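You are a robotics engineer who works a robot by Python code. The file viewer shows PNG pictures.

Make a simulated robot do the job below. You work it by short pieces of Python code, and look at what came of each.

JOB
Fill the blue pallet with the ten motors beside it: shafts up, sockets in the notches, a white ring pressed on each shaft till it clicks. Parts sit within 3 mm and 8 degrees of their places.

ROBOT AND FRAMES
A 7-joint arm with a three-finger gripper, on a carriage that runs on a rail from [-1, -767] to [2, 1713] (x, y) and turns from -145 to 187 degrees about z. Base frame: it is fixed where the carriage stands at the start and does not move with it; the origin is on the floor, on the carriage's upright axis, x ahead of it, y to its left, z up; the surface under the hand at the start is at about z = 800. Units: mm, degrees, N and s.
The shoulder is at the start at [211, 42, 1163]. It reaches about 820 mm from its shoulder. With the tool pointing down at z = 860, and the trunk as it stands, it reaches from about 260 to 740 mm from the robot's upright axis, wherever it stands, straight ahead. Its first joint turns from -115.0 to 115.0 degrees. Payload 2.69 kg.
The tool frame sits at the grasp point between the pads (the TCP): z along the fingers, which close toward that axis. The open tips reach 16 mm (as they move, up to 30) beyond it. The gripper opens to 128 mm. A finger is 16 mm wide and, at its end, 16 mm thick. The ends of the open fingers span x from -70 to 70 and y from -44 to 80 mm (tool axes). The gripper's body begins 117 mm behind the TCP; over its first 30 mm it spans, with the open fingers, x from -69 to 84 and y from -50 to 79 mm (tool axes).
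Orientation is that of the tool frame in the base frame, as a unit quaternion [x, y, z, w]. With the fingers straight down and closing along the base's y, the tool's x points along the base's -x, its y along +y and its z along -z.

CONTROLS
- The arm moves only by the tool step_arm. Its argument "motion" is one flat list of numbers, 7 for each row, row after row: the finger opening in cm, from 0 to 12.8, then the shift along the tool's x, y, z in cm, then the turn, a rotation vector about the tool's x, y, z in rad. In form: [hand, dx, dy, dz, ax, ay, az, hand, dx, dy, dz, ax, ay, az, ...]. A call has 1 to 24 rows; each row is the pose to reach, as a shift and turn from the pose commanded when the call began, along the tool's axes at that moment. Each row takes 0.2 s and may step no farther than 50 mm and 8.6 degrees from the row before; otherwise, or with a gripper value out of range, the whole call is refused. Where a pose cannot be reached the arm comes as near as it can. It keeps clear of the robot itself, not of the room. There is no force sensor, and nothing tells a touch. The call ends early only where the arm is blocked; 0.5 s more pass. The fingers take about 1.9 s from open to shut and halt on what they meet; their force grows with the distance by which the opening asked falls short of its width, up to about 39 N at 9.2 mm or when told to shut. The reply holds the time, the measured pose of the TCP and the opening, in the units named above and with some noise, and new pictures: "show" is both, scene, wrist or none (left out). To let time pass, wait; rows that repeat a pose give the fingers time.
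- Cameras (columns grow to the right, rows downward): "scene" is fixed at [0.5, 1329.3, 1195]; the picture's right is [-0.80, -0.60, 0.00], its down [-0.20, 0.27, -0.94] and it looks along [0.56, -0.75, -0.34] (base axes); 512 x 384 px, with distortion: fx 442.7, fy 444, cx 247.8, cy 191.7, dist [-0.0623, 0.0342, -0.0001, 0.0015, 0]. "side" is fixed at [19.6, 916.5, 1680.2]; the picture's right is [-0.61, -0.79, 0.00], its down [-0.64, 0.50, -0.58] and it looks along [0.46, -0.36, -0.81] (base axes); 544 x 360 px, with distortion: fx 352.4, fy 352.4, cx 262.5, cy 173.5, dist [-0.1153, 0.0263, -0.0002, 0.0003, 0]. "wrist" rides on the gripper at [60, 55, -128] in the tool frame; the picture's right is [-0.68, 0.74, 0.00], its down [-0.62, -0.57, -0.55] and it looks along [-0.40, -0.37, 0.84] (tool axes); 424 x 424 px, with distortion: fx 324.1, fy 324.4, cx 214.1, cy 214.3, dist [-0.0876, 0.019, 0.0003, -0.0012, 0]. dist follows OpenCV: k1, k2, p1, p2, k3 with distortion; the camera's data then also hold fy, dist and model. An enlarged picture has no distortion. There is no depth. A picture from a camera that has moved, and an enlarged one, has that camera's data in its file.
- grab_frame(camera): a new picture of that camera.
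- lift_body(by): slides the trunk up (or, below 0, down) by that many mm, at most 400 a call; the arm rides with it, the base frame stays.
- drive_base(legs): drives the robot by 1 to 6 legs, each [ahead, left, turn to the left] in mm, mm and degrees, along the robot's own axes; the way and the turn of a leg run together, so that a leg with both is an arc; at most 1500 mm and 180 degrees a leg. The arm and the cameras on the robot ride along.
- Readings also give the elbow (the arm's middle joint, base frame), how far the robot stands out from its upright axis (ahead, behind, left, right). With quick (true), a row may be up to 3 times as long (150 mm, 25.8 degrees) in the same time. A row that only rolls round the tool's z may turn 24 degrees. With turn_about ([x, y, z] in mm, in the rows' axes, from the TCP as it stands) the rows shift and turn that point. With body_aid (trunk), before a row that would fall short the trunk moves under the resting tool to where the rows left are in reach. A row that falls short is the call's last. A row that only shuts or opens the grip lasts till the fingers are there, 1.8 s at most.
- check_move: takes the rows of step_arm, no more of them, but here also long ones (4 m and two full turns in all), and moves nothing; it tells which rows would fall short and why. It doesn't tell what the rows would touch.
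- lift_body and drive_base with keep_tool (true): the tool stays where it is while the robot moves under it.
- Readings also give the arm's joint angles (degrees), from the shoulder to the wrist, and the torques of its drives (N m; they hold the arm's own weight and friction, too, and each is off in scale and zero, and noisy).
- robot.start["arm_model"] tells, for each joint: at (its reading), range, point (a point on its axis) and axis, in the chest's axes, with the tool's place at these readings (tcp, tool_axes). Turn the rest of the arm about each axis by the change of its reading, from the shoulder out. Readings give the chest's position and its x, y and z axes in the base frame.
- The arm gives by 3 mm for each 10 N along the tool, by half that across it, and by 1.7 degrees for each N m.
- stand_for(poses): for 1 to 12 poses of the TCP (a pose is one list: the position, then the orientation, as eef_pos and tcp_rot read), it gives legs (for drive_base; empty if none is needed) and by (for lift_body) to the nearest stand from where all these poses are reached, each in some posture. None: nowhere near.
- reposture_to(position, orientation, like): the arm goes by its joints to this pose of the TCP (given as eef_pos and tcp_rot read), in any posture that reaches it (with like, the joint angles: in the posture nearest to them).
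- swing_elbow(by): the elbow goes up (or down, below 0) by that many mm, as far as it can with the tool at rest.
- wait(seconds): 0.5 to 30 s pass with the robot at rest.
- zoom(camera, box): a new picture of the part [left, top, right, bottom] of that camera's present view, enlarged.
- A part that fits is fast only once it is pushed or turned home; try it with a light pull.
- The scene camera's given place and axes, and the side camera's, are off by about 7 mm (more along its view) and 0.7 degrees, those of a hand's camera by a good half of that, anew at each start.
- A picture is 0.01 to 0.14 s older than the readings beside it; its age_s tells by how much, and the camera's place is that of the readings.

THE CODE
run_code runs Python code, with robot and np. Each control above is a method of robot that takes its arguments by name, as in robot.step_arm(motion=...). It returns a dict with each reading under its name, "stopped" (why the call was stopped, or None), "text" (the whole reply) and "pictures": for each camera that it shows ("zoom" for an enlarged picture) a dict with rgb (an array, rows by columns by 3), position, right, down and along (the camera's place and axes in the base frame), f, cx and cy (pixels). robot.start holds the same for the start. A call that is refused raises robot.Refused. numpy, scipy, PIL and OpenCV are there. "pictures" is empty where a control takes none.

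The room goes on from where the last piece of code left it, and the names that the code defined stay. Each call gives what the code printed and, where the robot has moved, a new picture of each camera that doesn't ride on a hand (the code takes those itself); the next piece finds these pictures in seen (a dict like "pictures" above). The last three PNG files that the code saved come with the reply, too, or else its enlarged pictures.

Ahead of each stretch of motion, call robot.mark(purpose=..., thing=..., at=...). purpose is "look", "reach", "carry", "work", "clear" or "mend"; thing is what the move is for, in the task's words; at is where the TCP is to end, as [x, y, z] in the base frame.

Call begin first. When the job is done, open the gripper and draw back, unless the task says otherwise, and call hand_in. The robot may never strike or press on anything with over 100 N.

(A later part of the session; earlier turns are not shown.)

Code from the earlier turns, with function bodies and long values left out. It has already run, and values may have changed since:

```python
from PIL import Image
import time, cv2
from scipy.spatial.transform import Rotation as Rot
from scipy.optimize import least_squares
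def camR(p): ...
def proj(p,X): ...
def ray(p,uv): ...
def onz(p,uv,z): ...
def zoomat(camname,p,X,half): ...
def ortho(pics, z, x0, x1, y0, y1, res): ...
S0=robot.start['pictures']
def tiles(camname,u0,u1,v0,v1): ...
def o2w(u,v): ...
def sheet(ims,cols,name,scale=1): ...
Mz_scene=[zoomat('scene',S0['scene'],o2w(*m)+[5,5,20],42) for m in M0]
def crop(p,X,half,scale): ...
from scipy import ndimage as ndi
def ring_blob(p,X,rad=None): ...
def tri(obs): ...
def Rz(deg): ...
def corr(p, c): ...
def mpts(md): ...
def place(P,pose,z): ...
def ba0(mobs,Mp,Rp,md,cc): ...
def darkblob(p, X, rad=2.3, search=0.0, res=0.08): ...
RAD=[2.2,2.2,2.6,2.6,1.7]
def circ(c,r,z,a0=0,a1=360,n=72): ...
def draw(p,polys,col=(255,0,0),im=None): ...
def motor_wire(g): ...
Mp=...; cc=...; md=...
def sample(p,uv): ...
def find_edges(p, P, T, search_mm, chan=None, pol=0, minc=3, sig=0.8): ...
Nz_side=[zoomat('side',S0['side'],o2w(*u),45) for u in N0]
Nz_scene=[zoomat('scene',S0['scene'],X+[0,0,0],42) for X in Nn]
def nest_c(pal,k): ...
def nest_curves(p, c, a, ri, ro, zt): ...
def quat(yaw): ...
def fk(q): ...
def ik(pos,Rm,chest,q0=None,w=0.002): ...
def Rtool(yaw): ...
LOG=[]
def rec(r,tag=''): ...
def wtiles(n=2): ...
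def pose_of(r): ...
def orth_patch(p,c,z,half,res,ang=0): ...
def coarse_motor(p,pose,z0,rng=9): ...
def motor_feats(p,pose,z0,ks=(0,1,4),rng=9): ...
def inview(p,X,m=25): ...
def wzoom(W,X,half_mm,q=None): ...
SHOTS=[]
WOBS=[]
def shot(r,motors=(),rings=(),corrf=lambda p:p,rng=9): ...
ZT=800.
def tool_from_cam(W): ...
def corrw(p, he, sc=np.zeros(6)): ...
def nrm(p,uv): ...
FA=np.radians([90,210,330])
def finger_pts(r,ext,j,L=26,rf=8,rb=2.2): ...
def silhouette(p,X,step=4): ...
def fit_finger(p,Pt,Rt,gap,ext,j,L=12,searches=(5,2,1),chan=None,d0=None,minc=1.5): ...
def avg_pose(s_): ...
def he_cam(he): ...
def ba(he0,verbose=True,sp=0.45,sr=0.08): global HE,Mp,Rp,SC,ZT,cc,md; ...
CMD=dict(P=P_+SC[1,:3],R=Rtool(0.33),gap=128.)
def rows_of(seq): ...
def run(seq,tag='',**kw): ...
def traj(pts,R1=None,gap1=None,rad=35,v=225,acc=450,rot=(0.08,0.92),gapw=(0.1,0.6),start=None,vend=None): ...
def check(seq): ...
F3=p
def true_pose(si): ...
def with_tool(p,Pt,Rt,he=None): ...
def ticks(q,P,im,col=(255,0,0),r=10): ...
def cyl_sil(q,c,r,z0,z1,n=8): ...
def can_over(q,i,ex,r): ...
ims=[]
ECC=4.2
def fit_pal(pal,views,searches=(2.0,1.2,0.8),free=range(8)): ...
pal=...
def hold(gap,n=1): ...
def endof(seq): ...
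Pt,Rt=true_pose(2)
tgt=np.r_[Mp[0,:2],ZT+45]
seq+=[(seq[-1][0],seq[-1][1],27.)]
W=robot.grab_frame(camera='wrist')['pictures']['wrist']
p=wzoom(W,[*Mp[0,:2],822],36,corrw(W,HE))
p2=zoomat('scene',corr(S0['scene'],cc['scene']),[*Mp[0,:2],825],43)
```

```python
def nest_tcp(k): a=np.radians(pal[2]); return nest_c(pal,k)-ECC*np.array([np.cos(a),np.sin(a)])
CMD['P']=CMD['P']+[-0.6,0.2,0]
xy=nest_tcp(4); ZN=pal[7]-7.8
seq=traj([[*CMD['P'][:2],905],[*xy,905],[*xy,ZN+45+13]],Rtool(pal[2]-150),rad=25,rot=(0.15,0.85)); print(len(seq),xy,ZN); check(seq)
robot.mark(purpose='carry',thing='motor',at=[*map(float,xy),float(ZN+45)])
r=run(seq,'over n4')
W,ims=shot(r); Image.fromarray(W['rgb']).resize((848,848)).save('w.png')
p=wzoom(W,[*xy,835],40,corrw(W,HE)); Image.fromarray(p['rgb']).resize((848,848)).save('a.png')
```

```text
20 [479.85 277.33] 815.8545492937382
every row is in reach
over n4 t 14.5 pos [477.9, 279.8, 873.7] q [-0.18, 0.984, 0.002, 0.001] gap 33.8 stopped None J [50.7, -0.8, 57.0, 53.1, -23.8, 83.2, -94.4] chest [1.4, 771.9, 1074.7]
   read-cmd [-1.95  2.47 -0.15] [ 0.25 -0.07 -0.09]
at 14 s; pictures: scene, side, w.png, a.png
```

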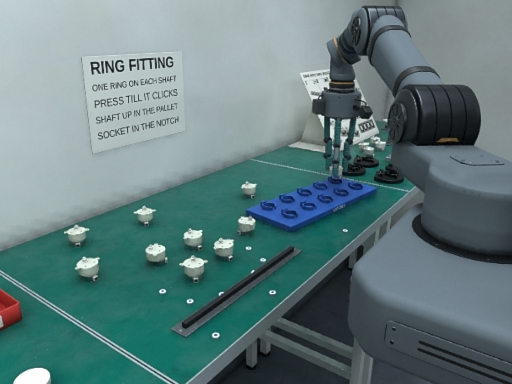

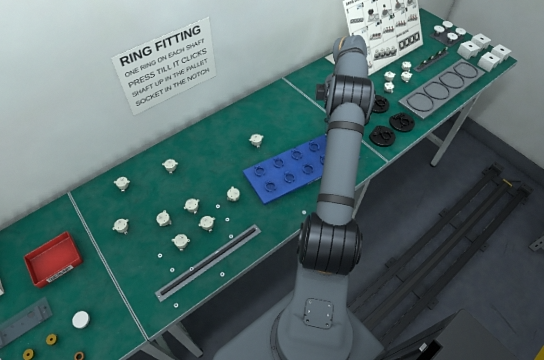

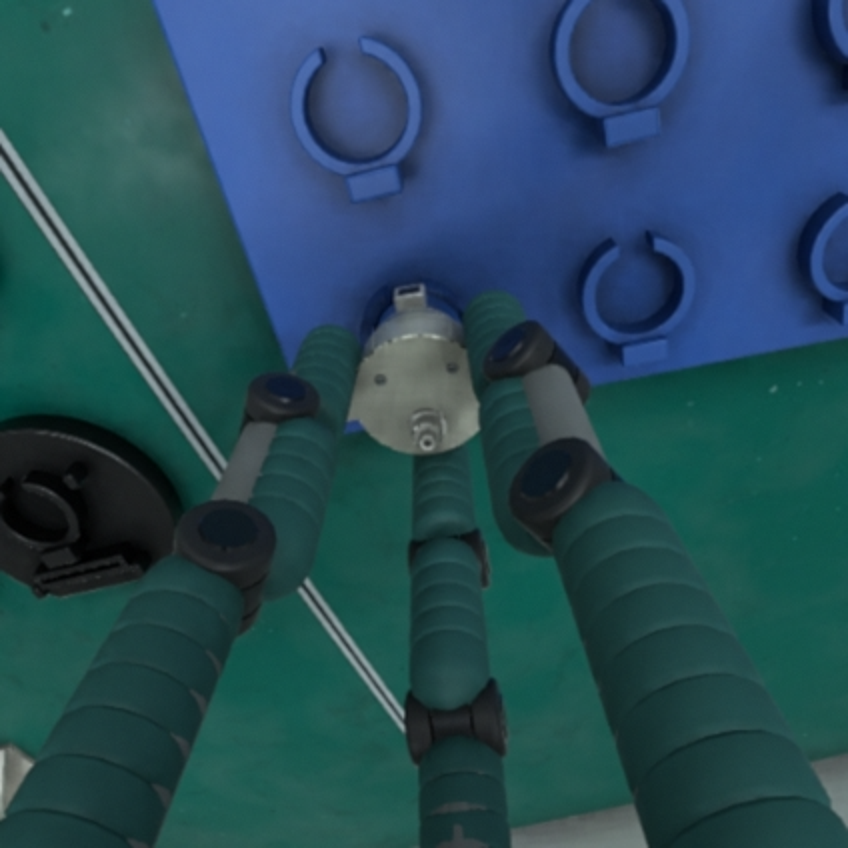

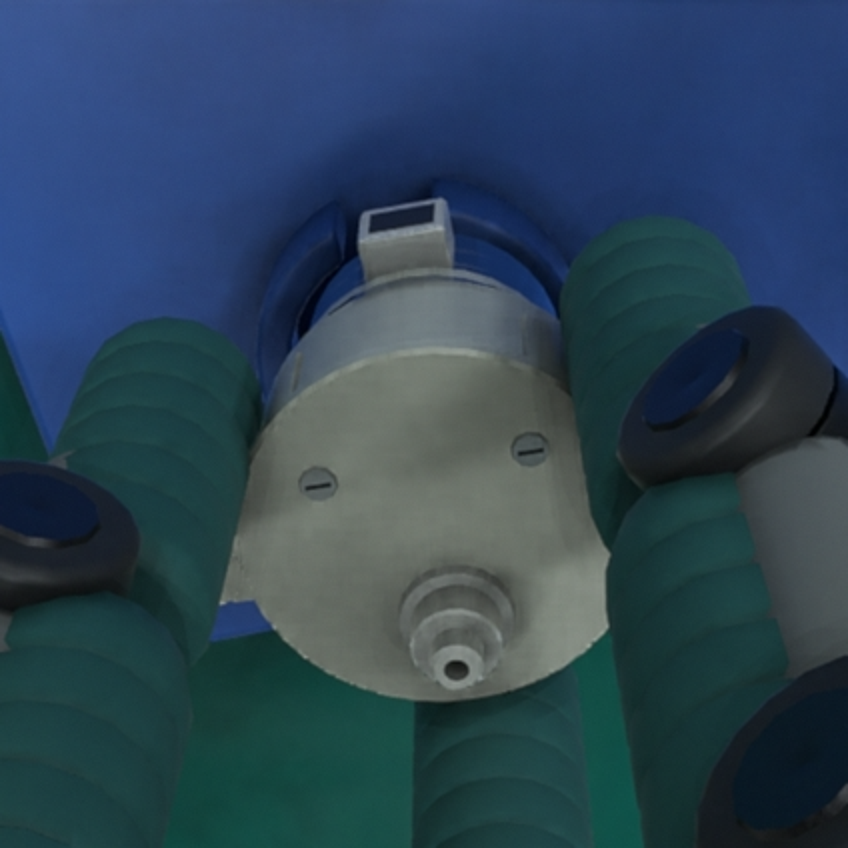

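```python
def dpose(P,R,x): return P+x[:3],Rot.from_rotvec(np.radians(x[3:6])).as_matrix()@R
def nest_full(k,r,lo=30):
    c=nest_c(pal,k); t=np.arange(lo,360-lo+.1,6.); tr=np.radians(t+pal[2])
    return np.stack([c[0]+r*np.cos(tr),c[1]+r*np.sin(tr),np.full(len(t),pal[7])],1),np.stack([-np.sin(tr),np.cos(tr),0*tr],1),t
def finger_mask(q,Pt,Rt,gap,uv,margin=3.0):
    # True where a pixel's ray passes clear of the fingers
    d=ray(q,uv); o=q['position']; ok=np.ones(len(d),bool); r=gap/2+8
    for j in range(3):
        e=np.array([np.cos(FA[j]),np.sin(FA[j]),0])
        pts=[(e*r+[0,0,z],8) for z in np.arange(-8,26,3)]+[(e*(r+4)+[0,0,z],13) for z in np.arange(-55,-8,3)]+[(e*(r+4+(32-r)*t)+[0,0,-55-65*t],11) for t in np.linspace(0,1,22)]
        for X,rr in pts:
            v=Pt+Rt@X-o; ok&=np.linalg.norm(v-(d@v)[:,None]*d,axis=1)>rr+margin
    return ok
def loc_nests(si,ks,searches=(3,1.5,.7,.5),sp=0.6,sr=0.1,x0=None):
    W=SHOTS[si]['W']; P0,R0=avg_pose(SHOTS[si]); gap=SHOTS[si]['r']['finger_gap']; x=np.zeros(8) if x0 is None else x0; Z={}
    q=with_tool(W,P0,R0)
    for k in ks:
        X=np.r_[nest_c(pal,k),pal[7]]
        if inview(q,X,8) and finger_mask(q,P0,R0,gap,proj(q,X),0)[0]: Z[k]=wzoom(W,X,26,q)
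    for sm in searches:
        Pt,Rt=dpose(P0,R0,x); E=[]
        for k,p in Z.items():
            q=with_tool(p,Pt,Rt)
            for j in(0,1):
                P,T,t=nest_full(k,pal[5+j]+x[6+j]); c=np.r_[nest_c(pal,k),pal[7]]
                v=q['position']-c; facing=((P-c)[:,:2]@v[:2])/np.linalg.norm(v)/pal[5+j]*(1 if j else -1)
                m=finger_mask(q,Pt,Rt,gap,proj(q,P))&((j==0)|(np.abs(t-180)>30))
                if m.sum()<3: continue
                P,T=P[m],T[m]; idx,e,n,sc=find_edges(q,P,T,sm,minc=0.8,pol=(1 if j else -1),sig=1.2)
                E.append((k,p,j,(P[idx]-c)/(pal[5+j]+x[6+j]),c,e,n,sc))
        def f(y):
            Pt,Rt=dpose(P0,R0,y); r=[]
            for k,p,j,u,c,e,n,sc in E:
                if len(u): r+=list(((proj(with_tool(p,Pt,Rt),c+u*(pal[5+j]+y[6+j]))-e)*n).sum(1)/sc/(0.3*sm))
            r=np.array(r); r=np.sign(r)*np.sqrt(np.log1p(r*r))
            return np.r_[r,y[:3]/sp,y[3:6]/sr,y[6:]/0.1]
        s=least_squares(f,x); x=s.x
    Pt,Rt=dpose(P0,R0,x); ims=[]
    for k,p in Z.items():
        q=with_tool(p,Pt,Rt); im=np.clip(p['rgb']*1.4,0,255).astype(np.uint8); ims.append(ticks(q,np.vstack([nest_full(k,pal[5+j]+x[6+j])[0] for j in(0,1)]),im,r=14))
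    print('loc',list(Z),x,'n',len(s.fun),'res',np.median(np.abs(s.fun))*0.3*sm); return Pt,Rt,ims
si=len(SHOTS)-1; print('cam',tool_from_cam(SHOTS[si]['W'])[0],'avg',avg_pose(SHOTS[si])[0])
Pt,Rt,ims=loc_nests(si,(2,3,7,8,9),sp=1.0); print(Pt,np.degrees(Rot.from_matrix(Rt@CMD['R'].T).as_rotvec()))
p=zoomat('scene',corr(S0['scene'],cc['scene']),[*xy,835],43); q=crop(corr(p,cc['scene']),[*xy,835],70,3); 
ims.append(draw(q,[nest_full(4,pal[6])[0]]))
sheet(ims,3,'a.png')
```

```text
cam [479.24 279.   874.5 ] avg [478.57 279.4  874.1 ]
loc [3, 8, 9] [-1.47  0.13  0.04 -0.01  0.13 -0.19  0.1  -0.04] n 263 res 0.07255584743805327
[477.1  279.53 874.14] [ 0.31  0.09 -0.24]
at 14 s; pictures: a.png
```

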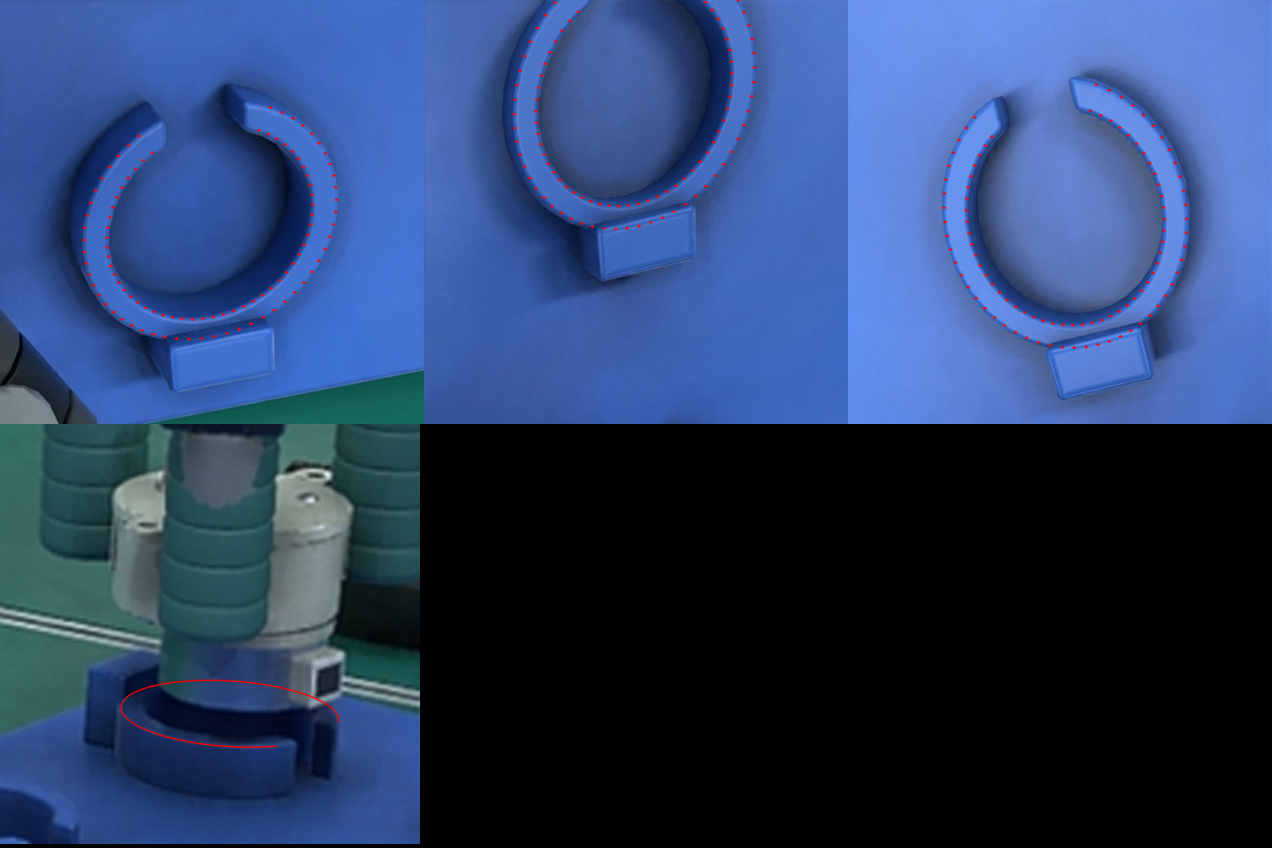

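```python
RM0=np.array([[np.cos(np.radians(30)),np.sin(np.radians(30)),0],[np.sin(np.radians(30)),-np.cos(np.radians(30)),0],[0,0,-1]]) # motor axes in the tool frame
def spot(p,X,Rm,rad,res=0.06):
    # centre of a round mark (screw head or hole) on the plane through X: circle fit to its edge
    X=np.array(X,float); r=rad; t=np.radians(np.arange(0,360,10.))
    for sm in(0.7,0.4,0.3):
        U=np.stack([np.cos(t),np.sin(t),0*t],1)@Rm.T; T=np.stack([-np.sin(t),np.cos(t),0*t],1)@Rm.T
        idx,e,n,sc=find_edges(p,X+r*U,T,sm,minc=1,chan=(1,0,0))
        if len(idx)<12: return None
        s=least_squares(lambda y:np.r_[((proj(p,X+Rm[:,:2]@y[:2]+y[2]*U[idx])-e)*n).sum(1)/sc/(0.2*sm),(y[2]-rad)/0.05],[0,0,r],loss='cauchy'); X=X+Rm[:,:2]@s.x[:2]; r=s.x[2]
    return proj(p,X)[0]
def inhand(W,zt=45.,tilt=0.5,x0=None):
    I=np.eye(3); O=np.zeros(3); p=wzoom(W,[0,0,zt-24],30,with_tool(W,O,I)); q=with_tool(p,O,I)
    def T(x,P): return (np.atleast_2d(P)-[0,0,22])@(Rot.from_rotvec(np.radians(x[3:6])).as_matrix()@RM0).T+[0,0,zt-22]+x[:3]
    x=np.zeros(7) if x0 is None else x0; MP=mpts(md)
    for sm in(2.0,1,.5):
        t=np.radians(np.r_[np.arange(-42,43,3.),np.arange(125,236,3.)]); U=np.stack([np.cos(t),np.sin(t),0*t],1); Tn=np.stack([-np.sin(t),np.cos(t),0*t],1)
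        Rm=Rot.from_rotvec(np.radians(x[3:6])).as_matrix()@RM0
        idx,e,n,sc=find_edges(q,T(x,U*(17.5+x[6])+[0,0,md[4]]),Tn@Rm.T,sm,chan=(1,0,0),minc=1.5,pol=1); U=U[idx]
        F=[]
        for k,rad in((2,1.6),(3,1.6),(4,1.0)):
            X=T(x,MP[k])[0]; uv=darkblob(q,X,RAD[k]) if sm>0.6 else spot(q,X,Rm,rad)
            if uv is not None: F.append((k,uv))
        def f(y):
            r=((proj(q,T(y,U*(17.5+y[6])+[0,0,md[4]]))-e)*n).sum(1)/sc/(0.3*sm); r=np.sign(r)*np.sqrt(np.log1p(r*r))
            rf=np.concatenate([(proj(q,T(y,MP[k]))[0]-uv)/sc/(0.12*sm) for k,uv in F]) if F else []
            return np.r_[rf,r,y[:2]/0.4,y[2]/0.8,y[3:5]/tilt,y[5]/5,y[6]/0.1]
        s=least_squares(f,x); x=s.x
    im=np.clip(p['rgb']*1.4,0,255).astype(np.uint8)
    ticks(q,T(x,np.vstack([circ((0,0),17.5+x[6],md[4]),MP[2:],circ((ECC,0),12.2,0.3,-60,60,13),[[19.5,-3.7,1.5],[19.5,3.7,1.5],[19.5,3.7,9],[19.5,-3.7,9]]])),im,r=14)
    Rm=Rot.from_rotvec(np.radians(x[3:6])).as_matrix()@RM0
    print('inhand',x,'feat res',s.fun[:2*len(F)]*0.12*sm,'n',len(U)); return T(x,[ECC,0,0])[0],Rm,im
can,Rm,im=inhand(SHOTS[si]['W']); print(can,'can world',Pt+Rt@can,'nest',nest_c(pal,4),'az',np.degrees(np.arctan2(*(Rt@Rm)[1::-1,0])),pal[2])
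Image.fromarray(im).resize((848,848)).save('a.png')
```

```text
inhand [ 0.43  0.38  0.   -0.6   0.59  1.89  0.09] feat res [-0.   -0.06 -0.01 -0.07  0.01 -0.12] n 64
[ 4.22  2.83 44.94] can world [472.08 280.94 829.21] nest [475.71 278.  ] az 168.69995974830755 170.8231698031999
at 14 s; pictures: a.png
```

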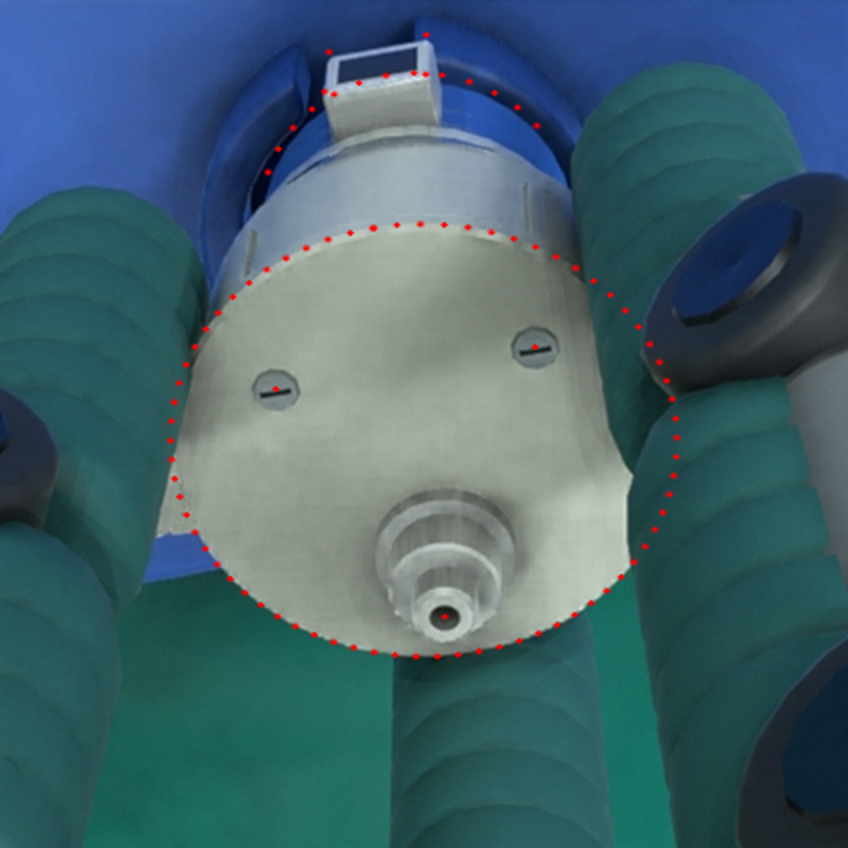

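```python
def window(q,X,Rm):
    # centroid pixel of the dark socket window near X
    u,v=proj(q,X)[0]; sc=q['f']/np.dot(X-q['position'],q['along']); g_=q['rgb'][...,0].astype(np.float32); h=int(6*sc)
    u0,v0=max(0,int(u-h)),max(0,int(v-h)); sub=cv2.resize(g_[v0:int(v+h),u0:int(u+h)],None,fx=4,fy=4,interpolation=cv2.INTER_CUBIC)
    best=None
    for fr in(0.5,0.4,0.3):
        th=sub.min()+fr*(np.percentile(sub,90)-sub.min()); lab,n=ndi.label(sub<th)
        for i in range(1,n+1):
            m=lab==i
            if m[0].any() or m[-1].any() or m[:,0].any() or m[:,-1].any(): continue
            a=m.sum()/(4*sc)**2
            if 3<a<32:
                c=(np.array(ndi.center_of_mass(m))[::-1]+.5)/4-.5+[u0,v0]; d=np.hypot(*(c-[u,v]))/sc
                if d<2.5 and(best is None or d<best[0]): best=(d,c)
        if best: return best[1]
    return None
obs=[]
for i in range(10):
    X=place(np.array([[19.5,0,5.2]]),Mp[i],ZT)[0]
    vs=[('scene',corr(Mz_scene[i],cc['scene']))]+[('w%d'%o[0],with_tool(o[4],*true_pose(o[0]))) for o in WOBS if o[1]=='m' and o[2]==i and o[3]==0]
    for nm,q in vs:
        v=q['position']-X; fac=(Rz(Mp[i,2])[:,0]@v)/np.linalg.norm(v)
        if fac>0.33:
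            uv=window(q,X,None)
            if uv is not None: obs.append((i,nm,q,uv))
def f(y): return np.concatenate([(proj(q,place(y[None],Mp[i],ZT))[0]-uv)/(q['f']/np.linalg.norm(q['position']-np.r_[Mp[i,:2],805])) for i,nm,q,uv in obs])
s=least_squares(f,np.array([19.5,0,5.2]),loss='soft_l1',f_scale=0.1); WIN=s.x.copy(); WIN[1]=0; print(s.x,[(o[0],o[1]) for o in obs],s.fun)
def inhand(W,zt=45.,tilt=0.7,x0=None):
    I=np.eye(3); O=np.zeros(3); p=wzoom(W,[0,0,zt-24],30,with_tool(W,O,I)); q=with_tool(p,O,I)
    def T(x,P): return (np.atleast_2d(P)-[0,0,22])@(Rot.from_rotvec(np.radians(x[3:6])).as_matrix()@RM0).T+[0,0,zt-22]+x[:3]
    x=np.zeros(7) if x0 is None else x0; MP=np.vstack([mpts(md),WIN])
    for sm in(2.0,1,.5):
        t=np.radians(np.r_[np.arange(-42,43,3.),np.arange(125,236,3.)]); U=np.stack([np.cos(t),np.sin(t),0*t],1); Tn=np.stack([-np.sin(t),np.cos(t),0*t],1)
        Rm=Rot.from_rotvec(np.radians(x[3:6])).as_matrix()@RM0
        idx,e,n,sc=find_edges(q,T(x,U*(17.5+x[6])+[0,0,md[4]]),Tn@Rm.T,sm,chan=(1,0,0),minc=1.5,pol=1); U=U[idx]
        F=[]
        for k,rad in((2,1.6),(3,1.6),(4,1.0),(5,0)):
            X=T(x,MP[k])[0]; uv=window(q,X,Rm) if k==5 else darkblob(q,X,RAD[k]) if sm>0.6 else spot(q,X,Rm,rad)
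            if uv is not None: F.append((k,uv))
        def f(y):
            r=((proj(q,T(y,U*(17.5+y[6])+[0,0,md[4]]))-e)*n).sum(1)/sc/(0.3*sm); r=np.sign(r)*np.sqrt(np.log1p(r*r))
            rf=np.concatenate([(proj(q,T(y,MP[k]))[0]-uv)/sc/(0.12*sm) for k,uv in F]) if F else []
            return np.r_[rf,r,y[:2]/0.4,y[2]/0.8,y[3:5]/tilt,y[5]/5,y[6]/0.1]
        s=least_squares(f,x); x=s.x
    im=np.clip(p['rgb']*1.4,0,255).astype(np.uint8)
    ticks(q,T(x,np.vstack([circ((0,0),17.5+x[6],md[4]),MP[2:],circ((ECC,0),12.2,0.3,-60,60,13)])),im,r=14)
    Rm=Rot.from_rotvec(np.radians(x[3:6])).as_matrix()@RM0
    print('inhand',x,'feat',[k for k,_ in F],s.fun[:2*len(F)]*0.12*sm,'n',len(U)); return T(x,[ECC,0,0])[0],Rm,im
can,Rm,im=inhand(SHOTS[si]['W']); print(can,'can world',Pt+Rt@can,'nest',nest_c(pal,4),'az',np.degrees(np.arctan2(*(Rt@Rm)[1::-1,0])),pal[2])
cw=Pt+Rt@can; q=crop(corr(p,cc['scene']),[*xy,835],70,6); im2=q['rgb'].copy(); L,az,a=cyl_sil(q,cw,12.2,cw[2],cw[2]+8); ticks(q,np.vstack(L+[circ(cw,12.2,cw[2],az-a,az+a,15),nest_full(4,pal[6])[0]]),im2,r=20)
sheet([cv2.resize(im,(840,840)),im2],2,'a.png')
```

```text
[19.52  0.    4.76] [(0, 'scene'), (1, 'scene'), (2, 'scene'), (2, 'w0'), (2, 'w1'), (2, 'w2'), (4, 'scene'), (5, 'scene'), (6, 'scene'), (7, 'scene'), (7, 'w0'), (7, 'w1'), (8, 'scene'), (9, 'scene')] [ 0.05 -0.   -0.04  0.06 -0.01  0.01 -0.05 -0.04 -0.01 -0.05  0.05 -0.09 -0.02 -0.04 -0.07 -0.11  0.05 -0.02  0.01 -0.16  0.04  0.01  0.   -0.05  0.05  0.06
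  0.   -0.09]
inhand [ 0.12  0.11  0.54 -0.31 -0.01  1.83  0.07] feat [2, 3, 4, 5] [-0.05 -0.06  0.04 -0.08 -0.02 -0.18 -0.02 -0.1 ] n 63
[ 3.68  2.45 45.53] can world [472.72 280.77 828.62] nest [475.71 278.  ] az 168.75316126690947 170.8231698031999
at 14 s; pictures: a.png
```

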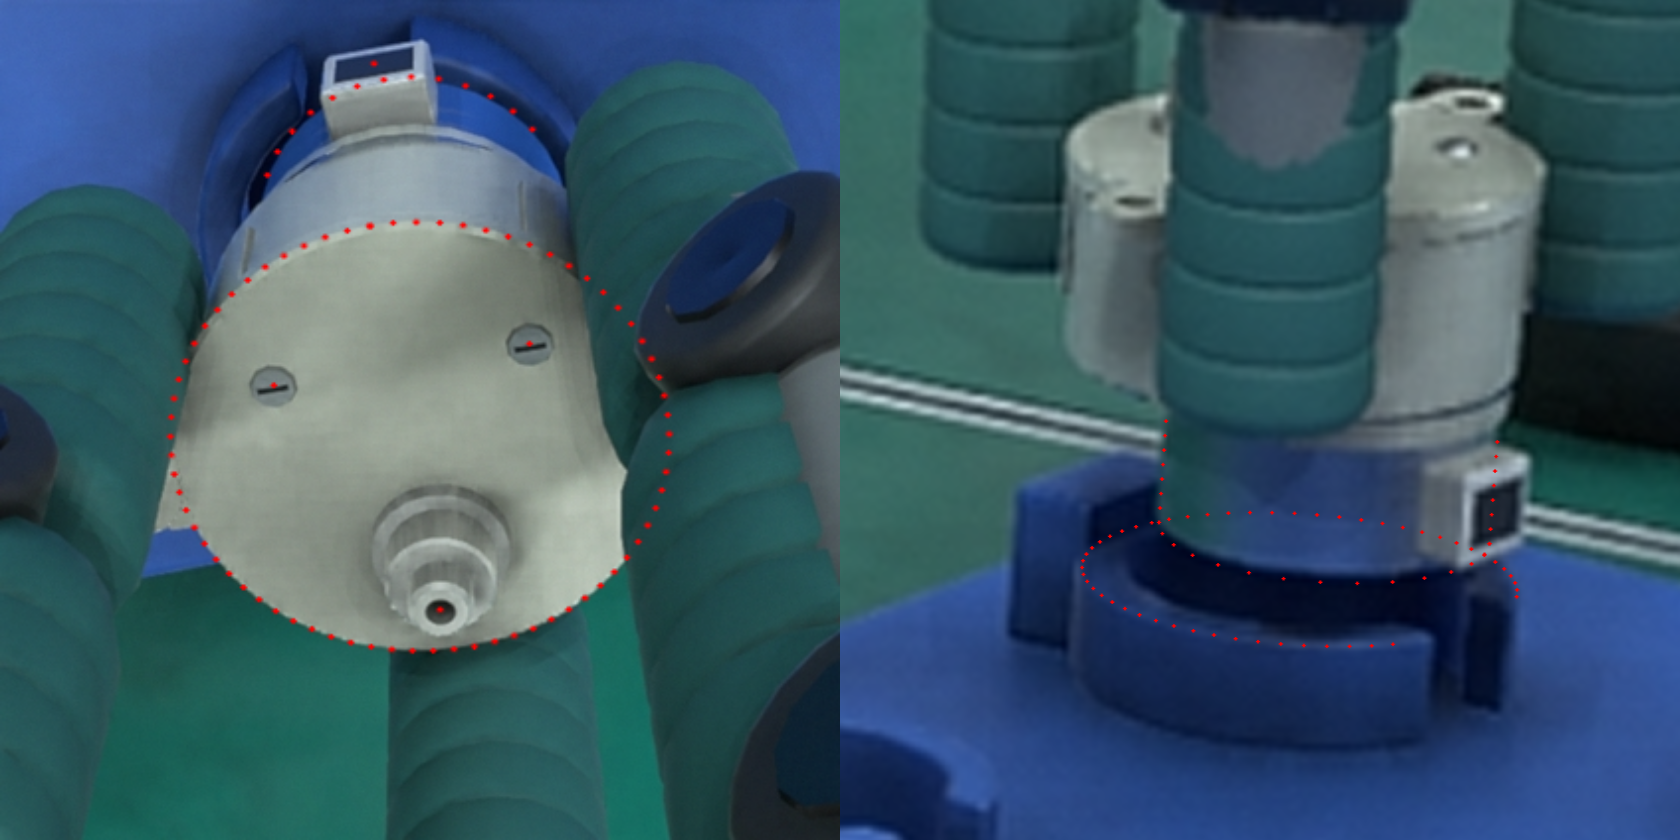

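```python
def rebase(Pt,Rt,w=0.6):
    CMD['P']=np.array(Pt,float); CMD['R']=Rot.from_rotvec(w*Rot.from_matrix(Rt@CMD['R'].T).as_rotvec()).as_matrix()@CMD['R']
def seat_seq(k,Pt,Rt,can,Rm,press=0.5):
    rebase(Pt,Rt,1.0); az=np.degrees(np.arctan2(*(Rt@Rm)[1::-1,0]))
    up=(Rt@Rm)[:,2]; lev=Rot.from_rotvec(np.cross(up,[0,0,1])*0.7).as_matrix()
    R1=Rz(pal[2]-az)@lev@Rt; tgt=np.r_[nest_c(pal,k),ZN]-R1@can; h=Pt[2]-tgt[2]; gp=CMD['gap']
    print('correction',tgt-Pt,pal[2]-az)
    return [(tgt+[0,0,z],R1,gp) for z in (max(h-2,11),10,6,2,-press)]
seq=seat_seq(4,Pt,Rt,can,Rm); r=run(seq,'seat n4')
W,ims=shot(r); si=len(SHOTS)-1
Pt,Rt,ims=loc_nests(si,(2,3,7,8,9),sp=1.0); print('true-cmd',Pt-CMD['P'],np.degrees(Rot.from_matrix(Rt@CMD['R'].T).as_rotvec()))
can,Rm,im=inhand(W); print('can world',Pt+Rt@can,'nest',nest_c(pal,4),ZN)
p=zoomat('scene',corr(S0['scene'],cc['scene']),[*xy,835],43); q=crop(corr(p,cc['scene']),[*xy,830],70,6)
sheet([cv2.resize(im,(840,840)),q['rgb']],2,'a.png',0.8)
```

```text
correction [  2.91  -2.28 -12.75] 2.0700085362904304
seat n4 t 15.6 pos [483.8, 275.0, 869.7] q [-0.198, 0.98, -0.009, -0.002] gap 33.8 stopped None J [50.5, -1.0, 58.0, 52.4, -24.0, 81.6, -95.0] chest [-0.9, 774.9, 1074.0]
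   read-cmd [ 3.79 -2.25  8.81] [-0.95  0.07  0.19]
loc [3, 8, 9] [-2.98  0.61 -0.23  0.04  0.07 -0.27  0.09 -0.05] n 256 res 0.07931823244719037
true-cmd [ 0.07 -1.39  8.74] [-0.91  0.1  -0.14]
inhand [ 0.11  0.11  0.56 -0.33 -0.01  1.8   0.07] feat [2, 3, 4, 5] [-0.05 -0.05  0.03 -0.08 -0.01 -0.18 -0.02 -0.1 ] n 63
can world [475.71 275.9  824.08] nest [475.71 278.  ] 815.8545492937382
at 16 s; pictures: scene, side, a.png
```

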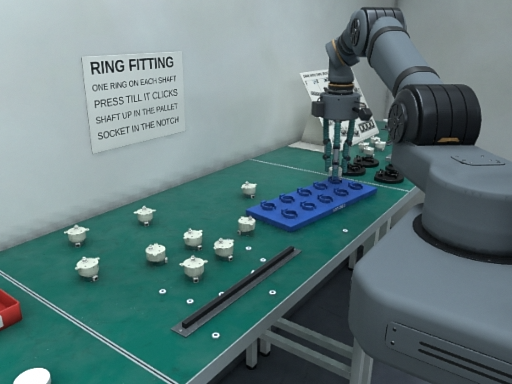

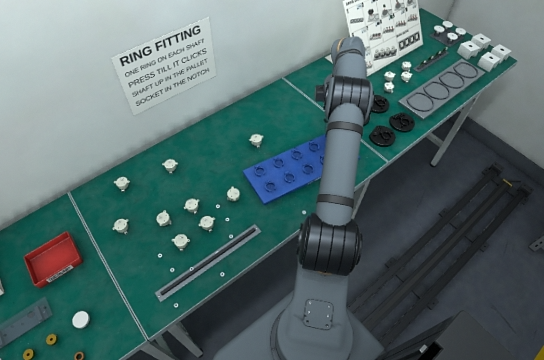

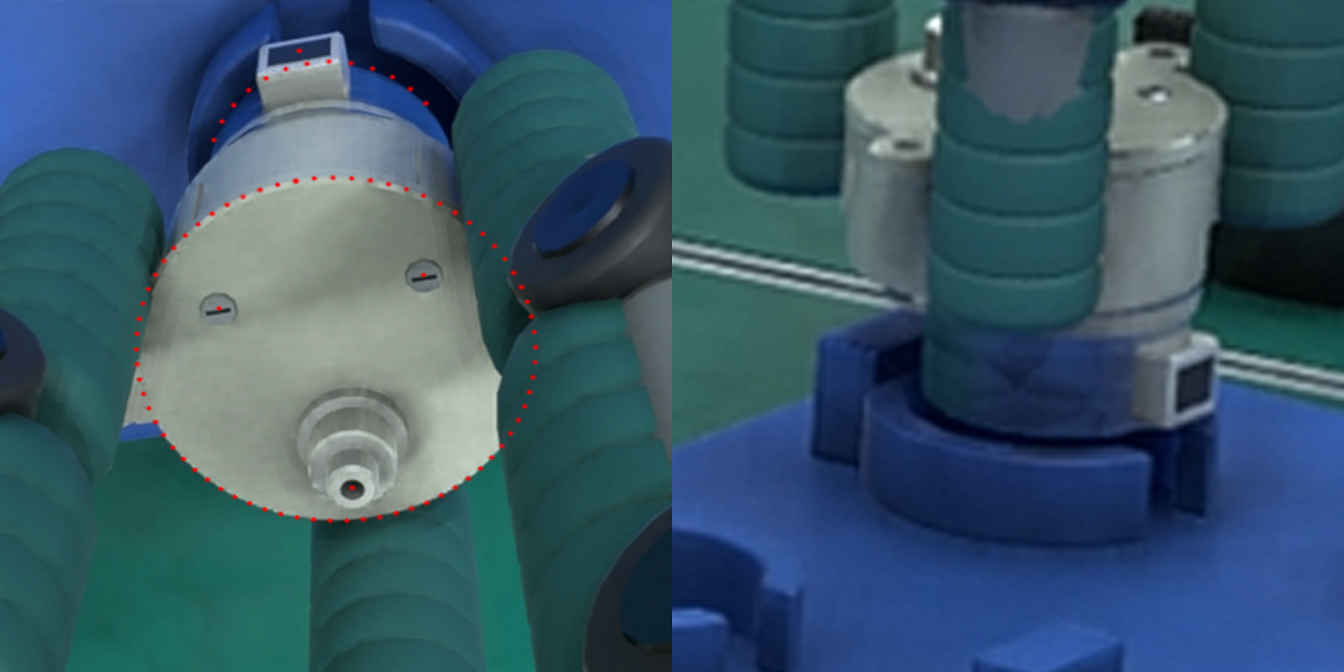

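```python
robot.mark(purpose='mend',thing='motor',at=[*map(float,CMD['P'][:2]),float(CMD['P'][2])])
r=run([(CMD['P']+[0,0.3,6],CMD['R'],27.),(CMD['P']+[0,0.8,10.3],CMD['R'],27.)],'ease')
W,ims=shot(r); si=len(SHOTS)-1
Pt,Rt,ims=loc_nests(si,(2,3,7,8,9),sp=1.0); print('true-cmd',Pt-CMD['P'],np.degrees(Rot.from_matrix(Rt@CMD['R'].T).as_rotvec()),'cam',tool_from_cam(W)[0])
can,Rm,im=inhand(W); print('can world',Pt+Rt@can,'nest',nest_c(pal,4),ZN)
p=zoomat('scene',corr(S0['scene'],cc['scene']),[*xy,835],43); q=crop(corr(p,cc['scene']),[*xy,830],70,6)
sheet([cv2.resize(im,(840,840)),draw(q,[nest_full(4,pal[6])[0]])],2,'a.png',0.8)
```

```text
ease t 16.5 pos [482.1, 275.5, 870.2] q [-0.198, 0.98, -0.005, 0.0] gap 33.8 stopped None J [50.7, -1.0, 57.9, 52.0, -24.0, 82.5, -95.7] chest [0.7, 771.9, 1073.1]
   read-cmd [ 2.09 -2.55 -0.99] [-0.45 -0.07  0.19]
loc [3, 8, 9] [-1.9   0.24 -1.02  0.04  0.09 -0.25  0.08 -0.03] n 256 res 0.0813361579232261
true-cmd [ 0.32 -2.57 -1.45] [-0.37  0.05 -0.08] cam [482.37 274.98 871.32]
inhand [ 0.13  0.11  0.45 -0.35 -0.18  1.79  0.06] feat [2, 3, 4, 5] [-0.05 -0.05  0.04 -0.08 -0.01 -0.18 -0.02 -0.1 ] n 64
can world [476.04 275.97 824.29] nest [475.71 278.  ] 815.8545492937382
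at 16 s; pictures: scene, side, a.png
```

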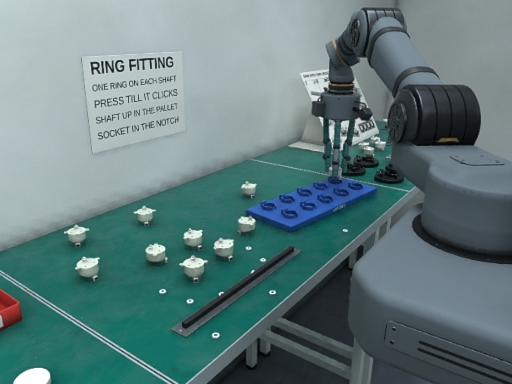

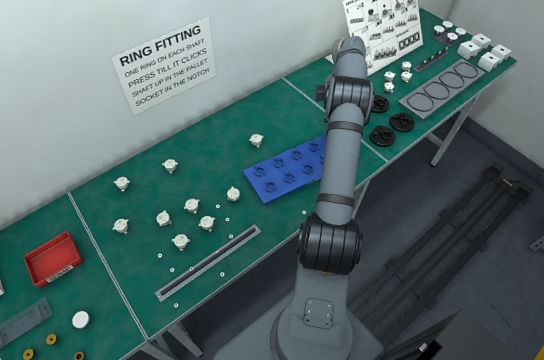

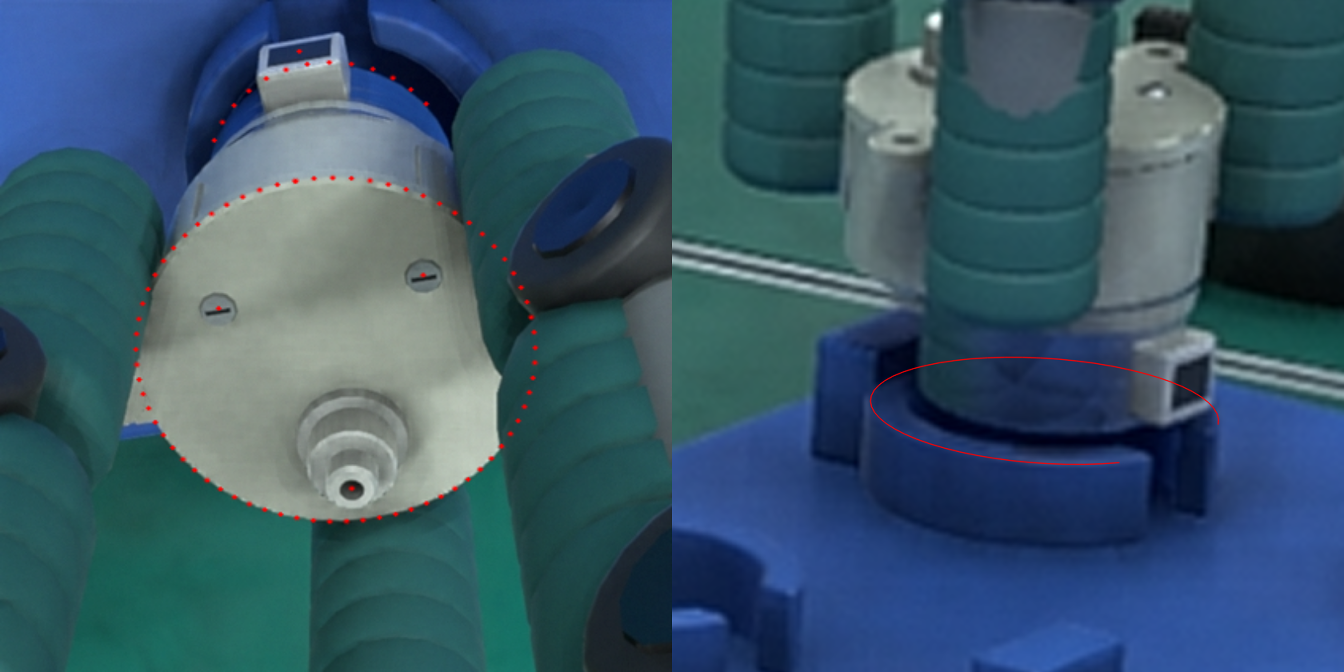

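```python
r=rec(robot.wait(seconds=1.0),'wait'); print(r['joint torques'],[l[1]['joint torques'] for l in LOG[-5:]])
W,ims=shot(r); si=len(SHOTS)-1
Pt,Rt,ims=loc_nests(si,(2,3,7,8,9),sp=1.0); print('true-cmd',Pt-CMD['P'],np.degrees(Rot.from_matrix(Rt@CMD['R'].T).as_rotvec()),'cam',tool_from_cam(W)[0])
can,Rm,im=inhand(W); print('can world',Pt+Rt@can,'nest',nest_c(pal,4),ZN)
def jac(q):
    p,R,_=fk(q); J=[]
    for i in range(7):
        d=np.array(q,float); d[i]+=0.01; p2,R2,_=fk(d); J.append(np.r_[(p2-p),np.degrees(Rot.from_matrix(R2@R.T).as_rotvec())]/0.01)
    return np.array(J).T
J=jac(r['joint angles']); print(J); print('down',np.linalg.pinv(J)@[0,0,-10,0,0,0]); print('+y',np.linalg.pinv(J)@[0,2,0,0,0,0])
```

```text
wait t 17.5 pos [483.4, 275.0, 870.0] q [-0.198, 0.98, -0.005, 0.0] gap 33.8 stopped None J [50.6, -1.0, 57.9, 52.0, -24.0, 82.5, -95.6] chest [0.7, 772.0, 1073.1]
[1.16, -1.31, -20.65, -3.14, -0.11, -0.02, 0.12] [[1.23, -1.33, -13.78, -1.86, -0.14, -0.08, 0.14], [0.94, -1.01, -20.59, -3.09, -0.07, -0.03, 0.14], [1.11, -0.84, -11.61, -0.63, -0.01, -0.55, 0.14], [1.07, -1.33, -20.95, -2.84, -0.09, -0.13, 0.2], [1.16, -1.31, -20.65, -3.14, -0.11, -0.02, 0.12]]
loc [3, 8, 9] [-2.26  0.41 -0.98  0.02  0.06 -0.26  0.09 -0.03] n 254 res 0.08508319089518256
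true-cmd [ 0.7  -2.36 -1.52] [-0.38  0.03 -0.08] cam [482.55 275.54 871.3 ]
inhand [ 0.11  0.1   0.49 -0.37 -0.16  1.76  0.07] feat [2, 3, 4, 5] [-0.05 -0.05  0.03 -0.09 -0.01 -0.18 -0.02 -0.1 ] n 64
can world [476.45 276.17 824.18] nest [475.71 278.  ] 815.8545492937382
[[-8.72 -6.6  -2.3  -3.69  3.48 -1.22 -0.  ]
 [-7.32 -5.58  2.7   4.34  2.97  4.05  0.  ]
 [ 0.    0.   -8.65 -4.07 -0.02 -0.04  0.  ]
 [-0.   -0.    0.76  0.76  0.61  0.83  0.  ]
 [ 0.   -0.    0.65  0.65 -0.72  0.25 -0.01]
 [-1.   -1.   -0.   -0.   -0.34 -0.5  -1.  ]]
down [-0.06  0.08  0.65  1.08  0.81 -2.19  0.8 ]
+y [-0.09 -0.03 -0.5   1.06  0.26 -0.71  0.39]
at 17 s; pictures: scene, side, 245_zoom.png, 246_zoom.png, 247_zoom.png
```

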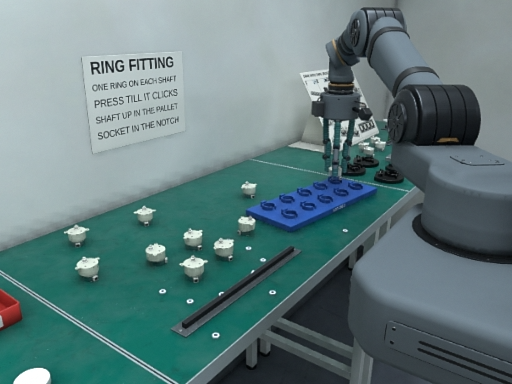

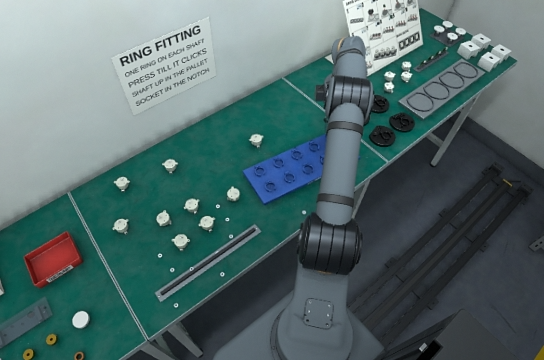

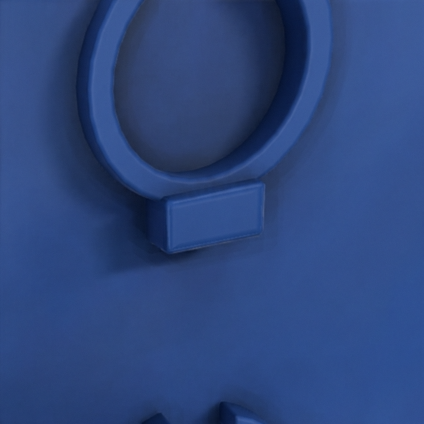

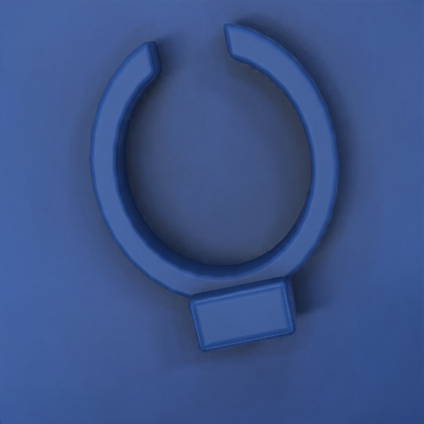

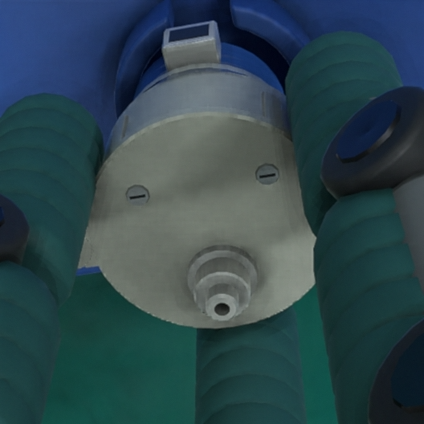

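```python
def meas_nest(r,k,ks=None,quiet=False):
    W,_=shot(r); si=len(SHOTS)-1
    Pt,Rt,ims=loc_nests(si,ks or [j for j in range(10) if j!=k and j not in FILLED],sp=1.2)
    can,Rm,im=inhand(W); cw=Pt+Rt@can
    print('true-cmd',Pt-CMD['P'],np.degrees(Rot.from_matrix(Rt@CMD['R'].T).as_rotvec()),'| can-nest',cw-np.r_[nest_c(pal,k),ZN],'az err',np.degrees(np.arctan2(*(Rt@Rm)[1::-1,0]))-pal[2],'tq',r['joint torques'])
    LOG[-1][1]['true']=(Pt,Rt); return Pt,Rt,can,Rm,im
FILLED=set()
r=run([(CMD['P']+[-0.7,1.8,0.2],CMD['R'],27.)],'shift')
Pt,Rt,can,Rm,im=meas_nest(r,4); Image.fromarray(im).save('a.png')
```

```text
shift t 18.1 pos [481.5, 276.3, 871.8] q [-0.198, 0.98, -0.004, 0.0] gap 33.8 stopped None J [50.6, -1.0, 57.2, 53.3, -23.7, 81.8, -95.4] chest [0.8, 772.0, 1073.1]
   read-cmd [ 2.19 -3.55  0.41] [-0.34 -0.05  0.19]
loc [3, 8, 9] [-2.26  0.2  -0.94 -0.    0.1  -0.28  0.09 -0.05] n 259 res 0.08065210793260433
inhand [ 0.12  0.11  0.46 -0.35 -0.17  1.78  0.07] feat [2, 3, 4, 5] [-0.05 -0.05  0.04 -0.08 -0.01 -0.18 -0.02 -0.1 ] n 64
true-cmd [-0.01 -2.34 -0.91] [-0.3   0.07 -0.13] | can-nest [-0.71  0.06  9.17] az err -0.08000903660584413 tq [1.32, -1.31, -20.31, -3.31, -0.23, 0.06, 0.08]
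at 18 s; pictures: scene, side, a.png
```

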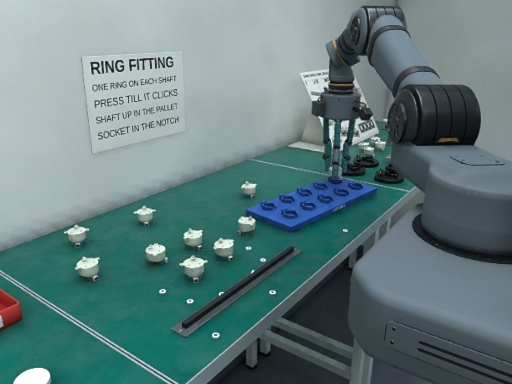

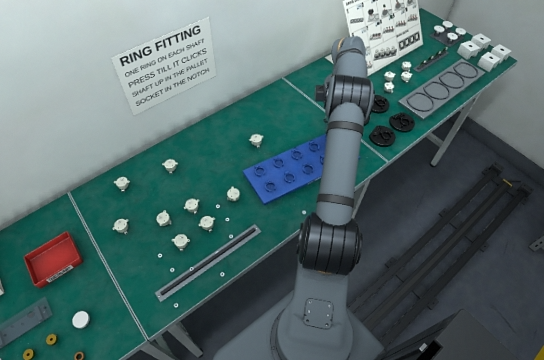

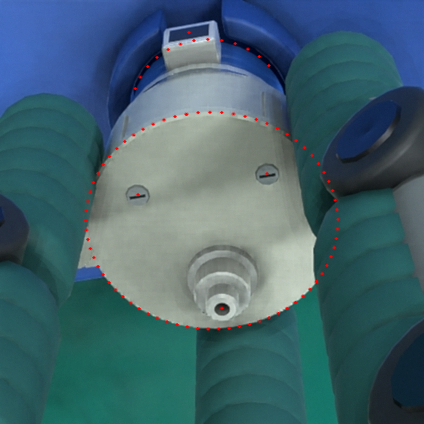

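```python
robot.mark(purpose='carry',thing='motor',at=[*map(float,CMD['P'][:2]),float(CMD['P'][2]-9)])
r=run([(CMD['P']+[0.25,0,-z],CMD['R'],27.) for z in (1.5,4.5,7.5,9.0)],'seat')
Pt,Rt,can,Rm,im=meas_nest(r,4)
p=zoomat('scene',corr(S0['scene'],cc['scene']),[*xy,835],43); q=crop(corr(p,cc['scene']),[*xy,830],70,6)
sheet([cv2.resize(im,(840,840)),q['rgb']],2,'a.png',0.8)
```

```text
seat t 19.2 pos [481.5, 275.7, 861.2] q [-0.198, 0.98, -0.004, 0.0] gap 33.8 stopped None J [50.5, -0.9, 57.9, 54.0, -23.1, 80.0, -94.8] chest [0.7, 772.0, 1073.1]
   read-cmd [ 1.94 -4.15 -1.19] [-0.34 -0.05  0.19]
loc [3, 8, 9] [-2.34  0.98  1.2   0.03  0.11 -0.27  0.08 -0.04] n 258 res 0.0882192694142664
inhand [ 0.25  0.32  0.03 -0.37 -0.85  1.01 -0.06] feat [2, 3, 4, 5] [-0.    0.15 -0.04 -0.09  0.04 -0.22 -0.06 -0.06] n 63
true-cmd [ 0.07 -2.93 -0.22] [-0.31  0.06 -0.08] | can-nest [-0.34 -0.34  1.24] az err 0.7418897837628435 tq [1.19, -1.15, -20.82, -2.89, -0.07, -0.14, 0.16]
at 19 s; pictures: scene, side, a.png
```

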